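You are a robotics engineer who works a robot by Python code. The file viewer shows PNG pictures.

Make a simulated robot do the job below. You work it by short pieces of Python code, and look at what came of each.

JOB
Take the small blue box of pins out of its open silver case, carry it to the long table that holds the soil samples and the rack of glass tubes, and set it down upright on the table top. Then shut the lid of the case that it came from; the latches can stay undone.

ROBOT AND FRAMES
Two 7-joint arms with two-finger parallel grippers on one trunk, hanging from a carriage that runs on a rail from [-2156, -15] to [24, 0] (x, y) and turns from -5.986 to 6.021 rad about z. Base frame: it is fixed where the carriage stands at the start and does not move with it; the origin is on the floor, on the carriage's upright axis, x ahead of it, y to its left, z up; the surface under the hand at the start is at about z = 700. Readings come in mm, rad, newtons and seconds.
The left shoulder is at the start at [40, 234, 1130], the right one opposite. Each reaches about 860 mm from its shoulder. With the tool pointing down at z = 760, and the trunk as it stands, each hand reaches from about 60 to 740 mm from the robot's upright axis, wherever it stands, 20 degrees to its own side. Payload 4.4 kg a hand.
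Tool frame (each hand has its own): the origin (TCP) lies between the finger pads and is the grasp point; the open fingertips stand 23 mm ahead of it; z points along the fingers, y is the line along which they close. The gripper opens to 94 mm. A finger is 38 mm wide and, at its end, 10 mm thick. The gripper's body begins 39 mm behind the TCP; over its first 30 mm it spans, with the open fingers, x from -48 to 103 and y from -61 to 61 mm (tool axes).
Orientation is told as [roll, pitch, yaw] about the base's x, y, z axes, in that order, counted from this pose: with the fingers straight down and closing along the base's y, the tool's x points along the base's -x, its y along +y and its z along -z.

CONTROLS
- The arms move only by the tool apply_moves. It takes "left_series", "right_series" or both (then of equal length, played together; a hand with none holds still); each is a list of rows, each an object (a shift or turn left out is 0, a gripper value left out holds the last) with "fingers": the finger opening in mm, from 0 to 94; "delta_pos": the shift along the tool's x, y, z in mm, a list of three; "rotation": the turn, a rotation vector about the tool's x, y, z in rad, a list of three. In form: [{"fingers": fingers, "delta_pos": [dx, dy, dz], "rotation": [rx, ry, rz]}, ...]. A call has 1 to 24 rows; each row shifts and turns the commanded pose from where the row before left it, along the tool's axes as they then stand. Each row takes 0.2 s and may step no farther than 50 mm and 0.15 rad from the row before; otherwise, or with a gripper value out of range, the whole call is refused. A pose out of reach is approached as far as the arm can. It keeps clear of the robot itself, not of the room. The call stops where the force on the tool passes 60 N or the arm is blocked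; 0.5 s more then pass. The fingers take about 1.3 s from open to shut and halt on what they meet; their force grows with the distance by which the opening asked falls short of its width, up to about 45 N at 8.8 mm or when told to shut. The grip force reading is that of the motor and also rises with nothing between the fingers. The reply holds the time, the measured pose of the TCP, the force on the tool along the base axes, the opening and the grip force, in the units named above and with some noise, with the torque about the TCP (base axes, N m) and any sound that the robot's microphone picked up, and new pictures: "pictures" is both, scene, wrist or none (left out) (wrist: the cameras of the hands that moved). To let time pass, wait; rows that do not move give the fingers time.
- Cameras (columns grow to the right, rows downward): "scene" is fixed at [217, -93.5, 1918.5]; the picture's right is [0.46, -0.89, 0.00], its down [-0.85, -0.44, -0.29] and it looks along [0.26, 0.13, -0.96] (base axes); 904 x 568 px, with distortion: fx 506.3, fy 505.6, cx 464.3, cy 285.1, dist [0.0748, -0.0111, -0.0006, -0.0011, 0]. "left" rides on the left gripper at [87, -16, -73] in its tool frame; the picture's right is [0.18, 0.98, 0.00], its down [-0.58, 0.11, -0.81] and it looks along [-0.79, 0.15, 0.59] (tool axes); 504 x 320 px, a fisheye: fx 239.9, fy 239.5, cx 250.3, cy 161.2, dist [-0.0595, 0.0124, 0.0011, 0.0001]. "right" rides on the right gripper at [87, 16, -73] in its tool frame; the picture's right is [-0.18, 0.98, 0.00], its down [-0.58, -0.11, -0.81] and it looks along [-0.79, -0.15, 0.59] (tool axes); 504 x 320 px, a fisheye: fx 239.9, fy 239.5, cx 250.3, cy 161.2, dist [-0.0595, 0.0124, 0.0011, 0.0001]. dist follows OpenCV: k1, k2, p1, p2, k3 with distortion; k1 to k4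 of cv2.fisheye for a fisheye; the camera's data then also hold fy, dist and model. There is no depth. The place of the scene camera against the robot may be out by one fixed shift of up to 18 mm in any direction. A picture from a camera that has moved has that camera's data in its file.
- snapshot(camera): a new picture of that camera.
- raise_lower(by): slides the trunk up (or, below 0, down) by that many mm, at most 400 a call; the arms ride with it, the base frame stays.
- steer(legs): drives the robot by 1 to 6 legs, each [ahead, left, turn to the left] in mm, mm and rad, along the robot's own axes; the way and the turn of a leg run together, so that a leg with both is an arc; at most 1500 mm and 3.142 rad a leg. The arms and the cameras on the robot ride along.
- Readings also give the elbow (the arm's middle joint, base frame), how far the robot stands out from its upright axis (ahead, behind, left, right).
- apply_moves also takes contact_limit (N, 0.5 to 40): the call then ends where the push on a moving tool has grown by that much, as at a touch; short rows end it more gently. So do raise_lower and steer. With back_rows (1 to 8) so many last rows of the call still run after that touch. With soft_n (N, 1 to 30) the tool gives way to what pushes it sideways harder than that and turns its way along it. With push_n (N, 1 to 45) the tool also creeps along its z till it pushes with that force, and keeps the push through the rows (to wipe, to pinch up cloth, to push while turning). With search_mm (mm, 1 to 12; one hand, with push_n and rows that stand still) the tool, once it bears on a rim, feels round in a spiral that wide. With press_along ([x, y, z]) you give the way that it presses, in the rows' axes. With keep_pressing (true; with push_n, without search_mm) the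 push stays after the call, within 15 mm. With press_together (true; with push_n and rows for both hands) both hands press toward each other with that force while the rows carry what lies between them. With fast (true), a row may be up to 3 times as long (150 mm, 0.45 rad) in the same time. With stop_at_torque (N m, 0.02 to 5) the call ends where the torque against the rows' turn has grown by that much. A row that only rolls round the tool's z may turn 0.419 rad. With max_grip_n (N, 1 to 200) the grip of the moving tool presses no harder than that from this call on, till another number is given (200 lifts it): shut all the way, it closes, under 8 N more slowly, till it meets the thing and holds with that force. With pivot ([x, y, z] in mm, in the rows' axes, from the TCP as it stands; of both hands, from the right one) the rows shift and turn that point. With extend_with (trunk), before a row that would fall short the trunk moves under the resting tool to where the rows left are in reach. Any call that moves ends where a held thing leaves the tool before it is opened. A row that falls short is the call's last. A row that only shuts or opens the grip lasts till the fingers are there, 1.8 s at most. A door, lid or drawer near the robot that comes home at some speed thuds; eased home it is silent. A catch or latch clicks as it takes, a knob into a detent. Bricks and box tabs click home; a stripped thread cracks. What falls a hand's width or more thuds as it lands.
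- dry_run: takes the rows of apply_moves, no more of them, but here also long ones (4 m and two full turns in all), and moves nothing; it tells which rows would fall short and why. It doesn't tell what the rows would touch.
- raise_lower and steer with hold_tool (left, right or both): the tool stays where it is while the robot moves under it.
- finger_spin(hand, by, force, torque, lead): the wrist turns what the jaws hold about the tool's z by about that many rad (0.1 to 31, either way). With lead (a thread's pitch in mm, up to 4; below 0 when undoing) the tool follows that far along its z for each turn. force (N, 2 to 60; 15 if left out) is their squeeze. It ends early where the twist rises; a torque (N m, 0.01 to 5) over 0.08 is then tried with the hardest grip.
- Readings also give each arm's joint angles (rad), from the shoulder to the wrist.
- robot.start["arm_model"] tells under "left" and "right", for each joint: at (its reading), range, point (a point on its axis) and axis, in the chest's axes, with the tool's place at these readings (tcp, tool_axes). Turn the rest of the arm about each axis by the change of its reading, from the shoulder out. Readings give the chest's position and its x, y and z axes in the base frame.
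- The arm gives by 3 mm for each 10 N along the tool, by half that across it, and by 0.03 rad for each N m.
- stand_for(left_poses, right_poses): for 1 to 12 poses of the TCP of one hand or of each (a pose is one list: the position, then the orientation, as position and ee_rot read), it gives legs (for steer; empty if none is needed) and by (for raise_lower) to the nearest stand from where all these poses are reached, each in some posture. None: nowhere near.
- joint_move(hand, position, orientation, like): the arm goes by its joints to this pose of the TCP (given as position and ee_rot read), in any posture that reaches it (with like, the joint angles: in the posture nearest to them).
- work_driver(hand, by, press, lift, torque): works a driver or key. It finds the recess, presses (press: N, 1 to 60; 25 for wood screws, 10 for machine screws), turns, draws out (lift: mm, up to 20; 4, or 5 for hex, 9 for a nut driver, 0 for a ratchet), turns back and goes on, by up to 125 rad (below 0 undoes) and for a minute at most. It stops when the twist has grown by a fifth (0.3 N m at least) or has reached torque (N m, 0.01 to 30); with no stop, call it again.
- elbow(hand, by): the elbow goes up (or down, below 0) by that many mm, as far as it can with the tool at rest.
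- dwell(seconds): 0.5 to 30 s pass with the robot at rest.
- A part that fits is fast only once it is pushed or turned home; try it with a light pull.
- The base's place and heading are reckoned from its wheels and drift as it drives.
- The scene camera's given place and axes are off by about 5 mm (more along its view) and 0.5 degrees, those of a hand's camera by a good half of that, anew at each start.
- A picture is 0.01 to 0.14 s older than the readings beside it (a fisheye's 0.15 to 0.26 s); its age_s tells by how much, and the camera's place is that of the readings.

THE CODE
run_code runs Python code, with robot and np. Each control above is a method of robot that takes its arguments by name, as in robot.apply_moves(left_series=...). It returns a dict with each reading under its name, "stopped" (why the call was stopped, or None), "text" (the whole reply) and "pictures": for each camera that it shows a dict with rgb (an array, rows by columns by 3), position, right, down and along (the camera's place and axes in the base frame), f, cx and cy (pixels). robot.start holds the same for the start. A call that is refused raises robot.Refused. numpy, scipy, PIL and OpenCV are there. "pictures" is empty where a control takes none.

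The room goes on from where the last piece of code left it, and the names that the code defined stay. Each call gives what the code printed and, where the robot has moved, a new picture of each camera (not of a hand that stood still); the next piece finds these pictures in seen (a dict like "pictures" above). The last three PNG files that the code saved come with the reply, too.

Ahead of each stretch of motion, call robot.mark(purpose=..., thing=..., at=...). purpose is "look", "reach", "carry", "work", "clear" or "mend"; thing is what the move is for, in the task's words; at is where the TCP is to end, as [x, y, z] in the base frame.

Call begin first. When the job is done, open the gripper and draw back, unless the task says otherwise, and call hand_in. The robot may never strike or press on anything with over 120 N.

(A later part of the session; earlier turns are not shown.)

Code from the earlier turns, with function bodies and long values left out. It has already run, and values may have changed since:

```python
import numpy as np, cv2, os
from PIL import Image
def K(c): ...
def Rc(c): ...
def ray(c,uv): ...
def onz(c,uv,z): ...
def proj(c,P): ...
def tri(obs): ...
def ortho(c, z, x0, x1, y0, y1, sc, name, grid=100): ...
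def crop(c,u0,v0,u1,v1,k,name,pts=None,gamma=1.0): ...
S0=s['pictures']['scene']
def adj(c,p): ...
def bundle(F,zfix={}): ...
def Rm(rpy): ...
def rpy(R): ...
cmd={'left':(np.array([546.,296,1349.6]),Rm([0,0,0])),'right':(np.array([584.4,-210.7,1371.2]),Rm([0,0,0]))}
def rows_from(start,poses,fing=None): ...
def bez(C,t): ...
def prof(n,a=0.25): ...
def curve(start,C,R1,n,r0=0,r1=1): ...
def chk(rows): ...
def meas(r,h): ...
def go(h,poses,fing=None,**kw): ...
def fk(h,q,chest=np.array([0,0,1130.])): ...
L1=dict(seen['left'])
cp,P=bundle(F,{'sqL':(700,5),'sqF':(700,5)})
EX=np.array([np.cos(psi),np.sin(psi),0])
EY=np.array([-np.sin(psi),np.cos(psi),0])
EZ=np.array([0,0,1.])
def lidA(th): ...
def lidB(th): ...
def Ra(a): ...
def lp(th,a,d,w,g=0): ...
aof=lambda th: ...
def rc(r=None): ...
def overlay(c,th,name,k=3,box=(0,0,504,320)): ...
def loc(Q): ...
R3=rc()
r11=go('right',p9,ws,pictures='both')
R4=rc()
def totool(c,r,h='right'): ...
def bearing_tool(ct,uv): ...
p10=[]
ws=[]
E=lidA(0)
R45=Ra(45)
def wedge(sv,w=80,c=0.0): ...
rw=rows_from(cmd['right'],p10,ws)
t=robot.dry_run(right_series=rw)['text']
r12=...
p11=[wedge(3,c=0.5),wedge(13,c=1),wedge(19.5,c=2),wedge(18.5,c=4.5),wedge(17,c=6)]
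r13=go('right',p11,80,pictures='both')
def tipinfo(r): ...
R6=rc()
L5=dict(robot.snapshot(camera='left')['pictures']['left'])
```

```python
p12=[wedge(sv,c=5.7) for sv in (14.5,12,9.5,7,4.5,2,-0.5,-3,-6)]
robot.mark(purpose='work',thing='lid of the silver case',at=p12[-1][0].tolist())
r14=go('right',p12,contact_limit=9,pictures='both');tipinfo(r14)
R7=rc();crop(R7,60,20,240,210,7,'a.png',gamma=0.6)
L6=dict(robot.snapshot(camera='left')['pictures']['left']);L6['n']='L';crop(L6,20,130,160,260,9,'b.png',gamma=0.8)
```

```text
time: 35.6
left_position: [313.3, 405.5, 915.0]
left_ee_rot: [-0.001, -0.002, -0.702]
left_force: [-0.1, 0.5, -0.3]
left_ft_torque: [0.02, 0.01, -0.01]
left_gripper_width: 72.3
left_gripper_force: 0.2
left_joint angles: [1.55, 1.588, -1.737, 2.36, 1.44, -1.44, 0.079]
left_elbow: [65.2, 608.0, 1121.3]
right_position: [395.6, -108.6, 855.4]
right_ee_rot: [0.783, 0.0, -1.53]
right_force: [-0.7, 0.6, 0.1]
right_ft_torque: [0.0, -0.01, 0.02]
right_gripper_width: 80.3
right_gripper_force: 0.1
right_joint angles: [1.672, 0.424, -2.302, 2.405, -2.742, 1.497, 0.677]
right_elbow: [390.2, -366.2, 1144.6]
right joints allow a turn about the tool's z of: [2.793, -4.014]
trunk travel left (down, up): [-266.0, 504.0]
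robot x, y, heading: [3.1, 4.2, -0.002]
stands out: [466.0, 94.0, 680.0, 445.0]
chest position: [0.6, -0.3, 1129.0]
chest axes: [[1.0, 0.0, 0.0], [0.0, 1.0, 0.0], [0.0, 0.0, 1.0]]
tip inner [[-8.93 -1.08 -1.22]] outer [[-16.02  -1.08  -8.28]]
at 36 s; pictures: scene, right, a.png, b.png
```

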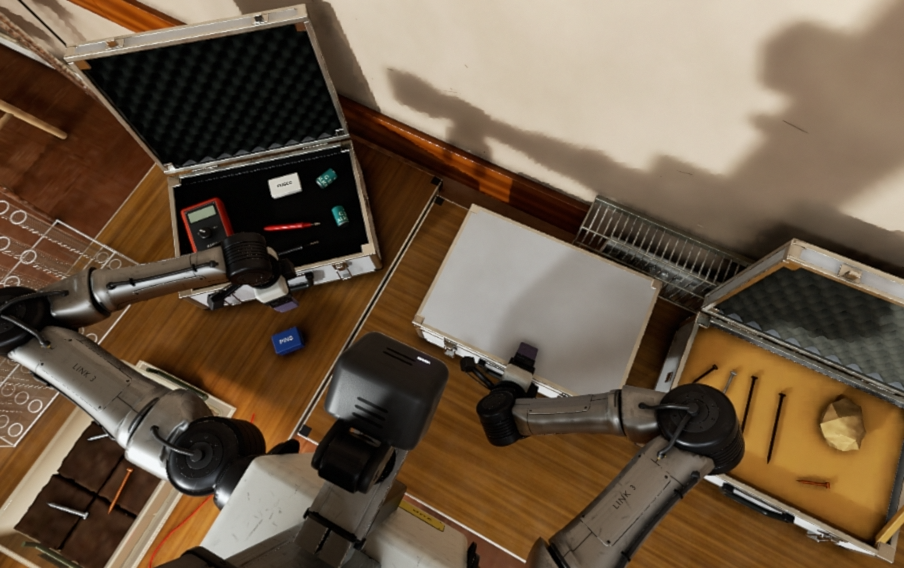

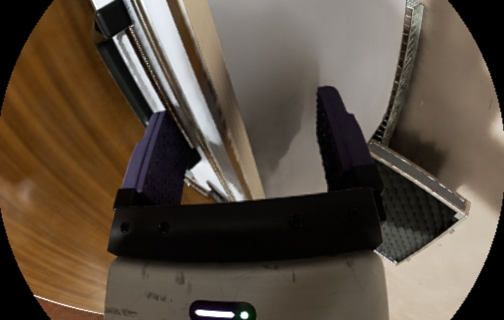

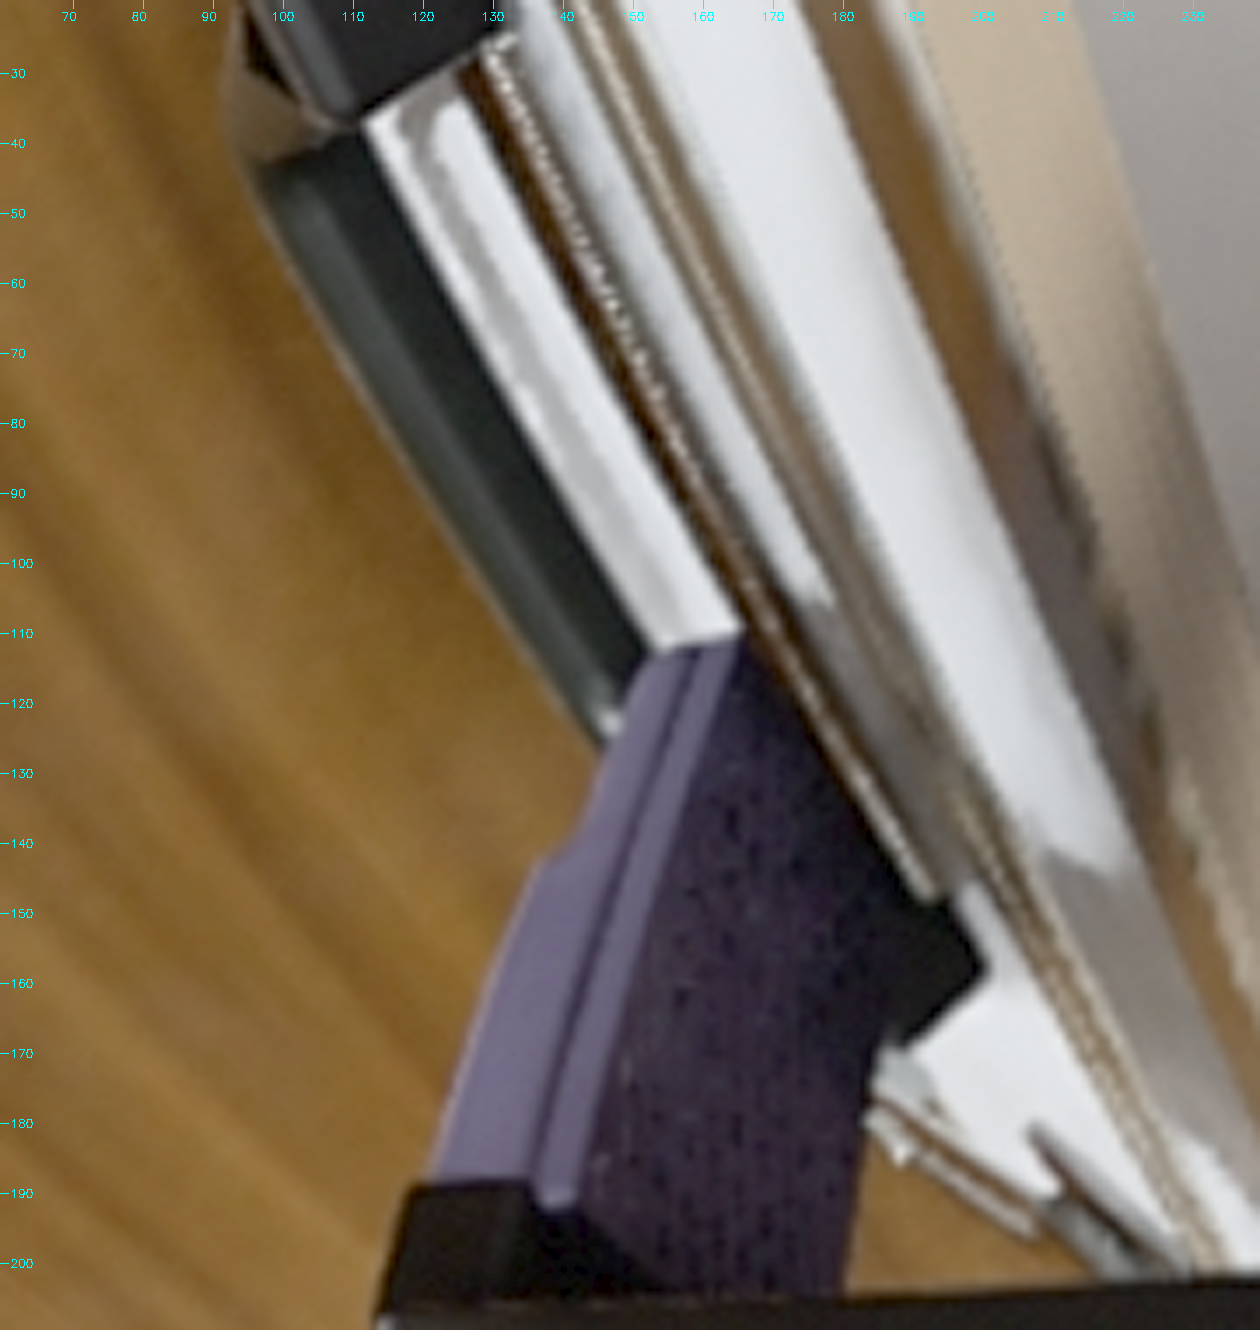

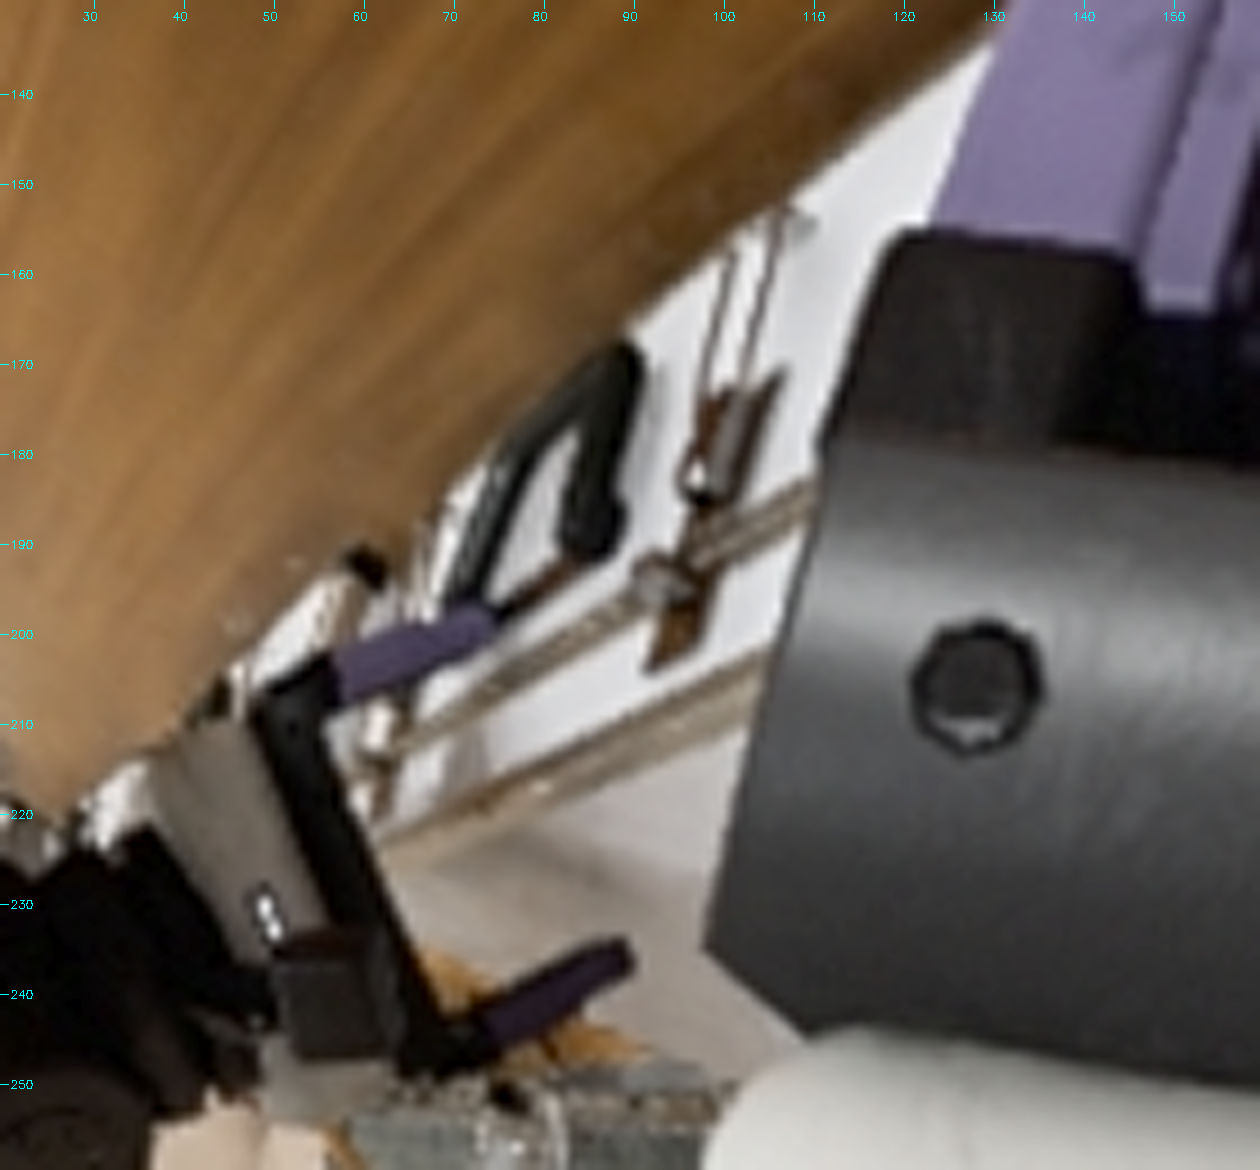

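```python
p0,R_=cmd['right'];tip0=p0+23*R_[:,2]-40*R_[:,1]
p13=[]
for u in prof(9):
    tip=bez([tip0,tip0-14*EX+40*EZ,tip0-6*EX+100*EZ-10*EY,tip0+10*EX+165*EZ-30*EY],u);R=Ra(45-25*u)
    p13.append((tip-23*R[:,2]+40*R[:,1],R));print(loc(tip)-loc(E),round(np.linalg.norm(p13[-1][0]-162*R[:,2]-[40,-234,1129])))
rw=rows_from(cmd['right'],p13);chk(rw)
t=robot.dry_run(right_series=rw)['text'];print(t)
if t.startswith('every'):
    robot.mark(purpose='clear',thing='lid of the silver case',at=p13[-1][0].tolist())
    r15=go('right',p13,pictures='both')
    Sf=r15['pictures']['scene'];crop(Sf,220,170,700,450,3,'a.png',gamma=0.85)
    Image.fromarray(np.clip(3*np.abs(Sf['rgb'].astype(int)-S0['rgb']),0,255).astype(np.uint8)).resize((1356,852)).save('b.png')
```

```text
[[-9.58 -0.03  3.79]] 311
[[-12.68  -0.52  16.52]] 306
[[-15.16  -2.33  37.57]] 302
[[-15.27  -5.45  60.67]] 302
[[-13.29  -9.88  85.56]] 306
[[ -9.48 -15.61 111.93]] 315
[[ -4.12 -22.65 139.51]] 329
[[  0.18 -28.07 158.41]] 341
[[  1.73 -30.   164.79]] 345
9 max step 27.92003563972191 0.0643768986391352
every row is in reach
time: 37.9
left_position: [313.2, 405.5, 914.9]
left_ee_rot: [-0.001, -0.002, -0.702]
left_force: [0.6, -0.1, 0.1]
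left_ft_torque: [-0.02, 0.02, -0.01]
left_gripper_width: 72.3
left_gripper_force: 0.1
left_joint angles: [1.55, 1.588, -1.737, 2.358, 1.438, -1.438, 0.079]
left_elbow: [63.3, 609.6, 1124.7]
right_position: [424.9, -137.7, 1012.0]
right_ee_rot: [0.351, 0.004, -1.528]
right_force: [0.4, -0.5, -0.3]
right_ft_torque: [-0.03, 0.0, 0.01]
right_gripper_width: 80.3
right_gripper_force: 0.1
right_joint angles: [2.122, 0.654, -2.075, 2.304, -1.71, 1.166, 0.028]
right_elbow: [314.8, -440.4, 1282.2]
right joints allow a turn about the tool's z of: [2.967, -2.967]
trunk travel left (down, up): [-266.0, 504.0]
robot x, y, heading: [3.1, 4.2, -0.002]
stands out: [481.0, 94.0, 680.0, 519.0]
chest position: [0.6, -0.3, 1129.2]
chest axes: [[1.0, 0.0, 0.0], [0.0, 1.0, 0.0], [0.0, 0.0, 1.0]]
at 38 s; pictures: scene, right, a.png, b.png
```

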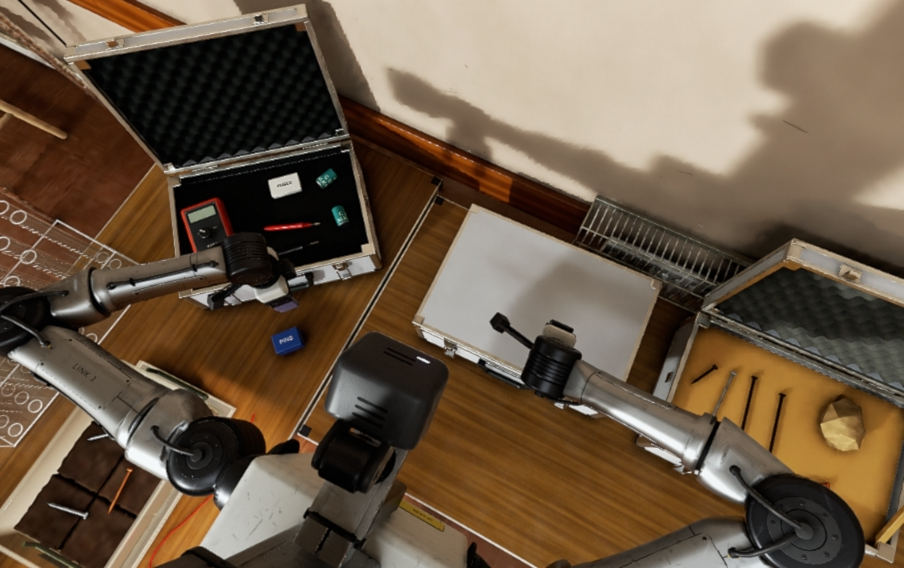

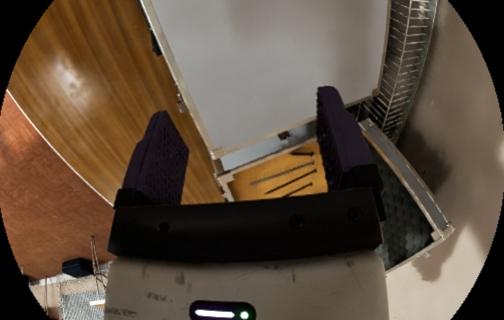

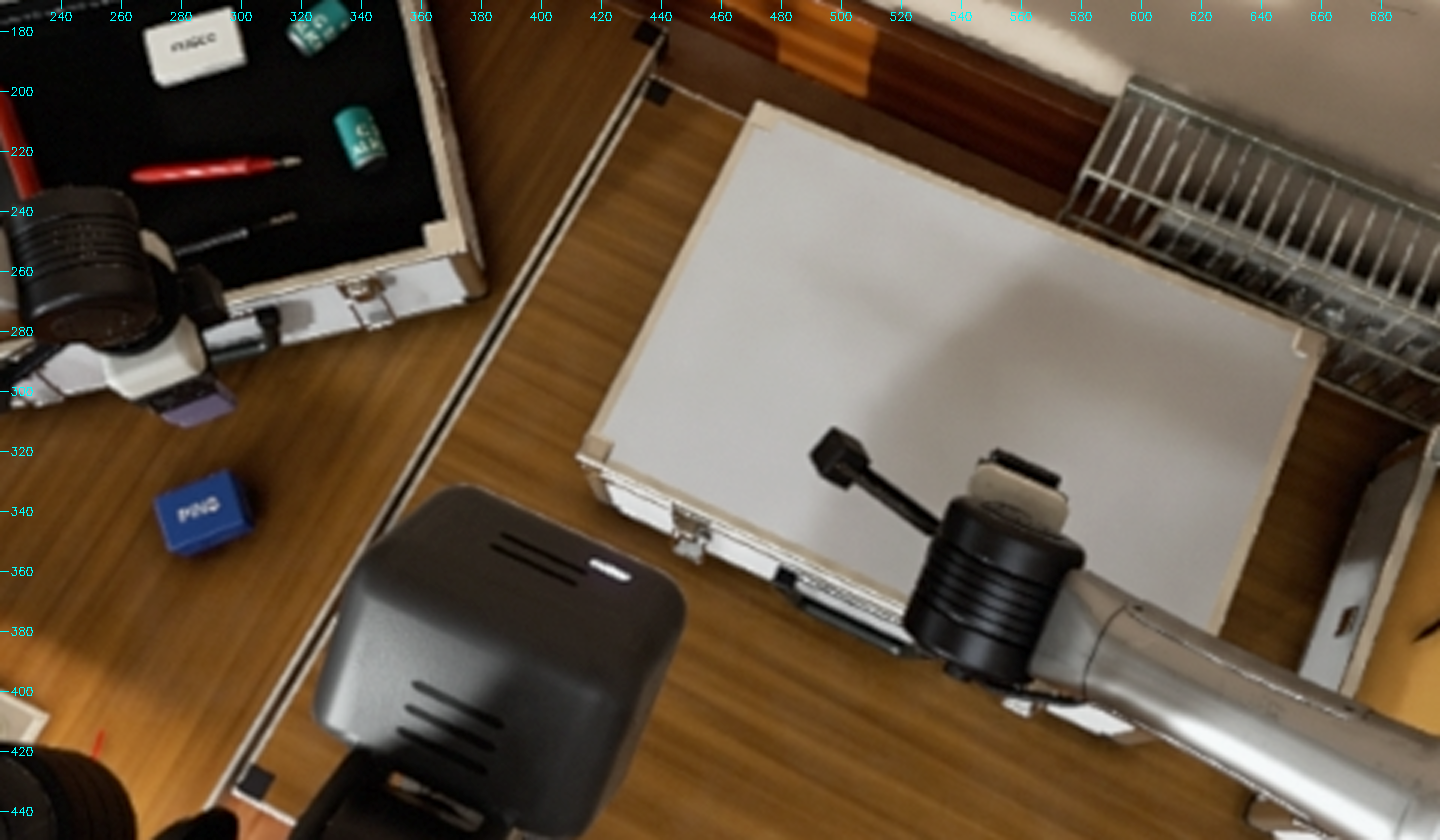

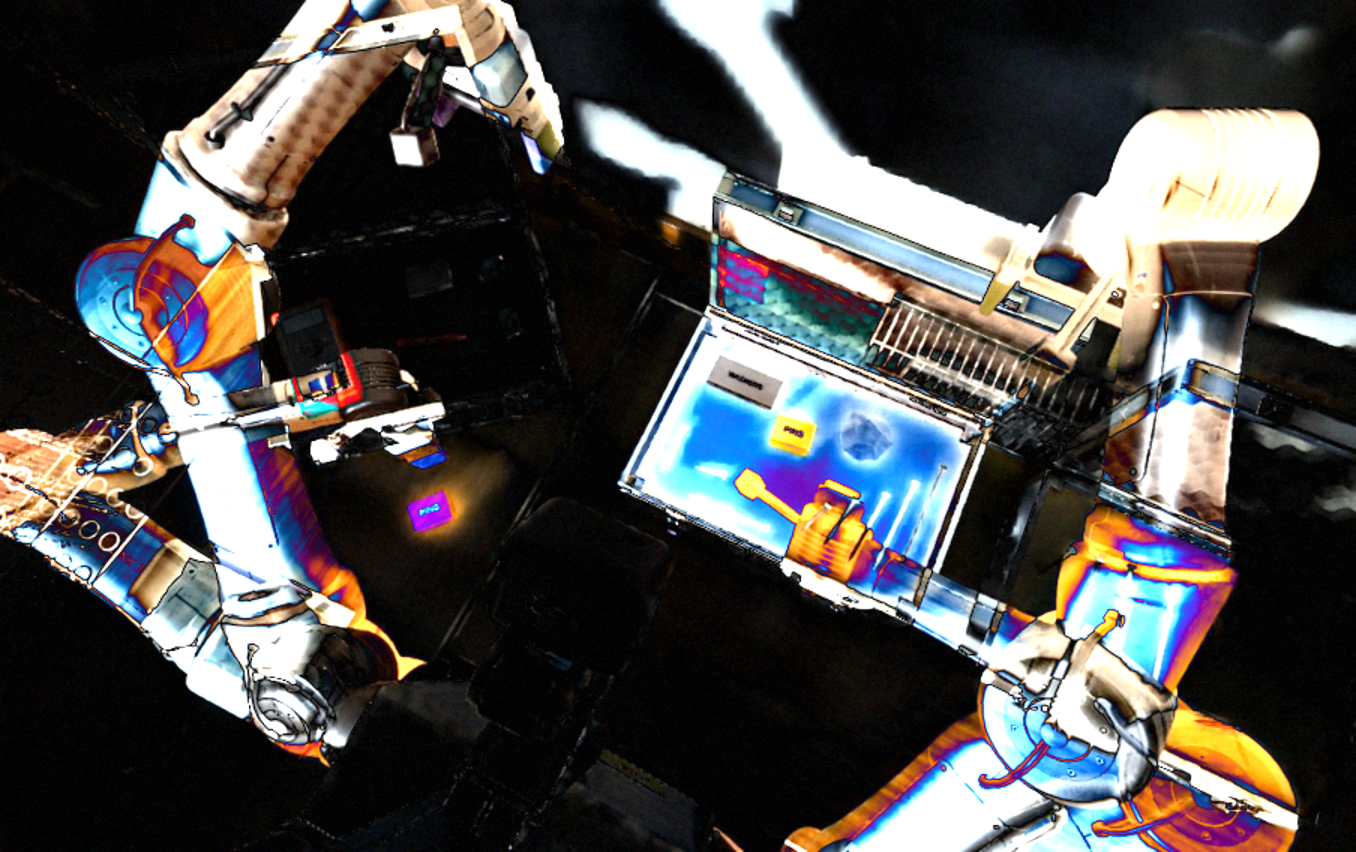

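Request:
hand_in()

```text
Handed in.
```

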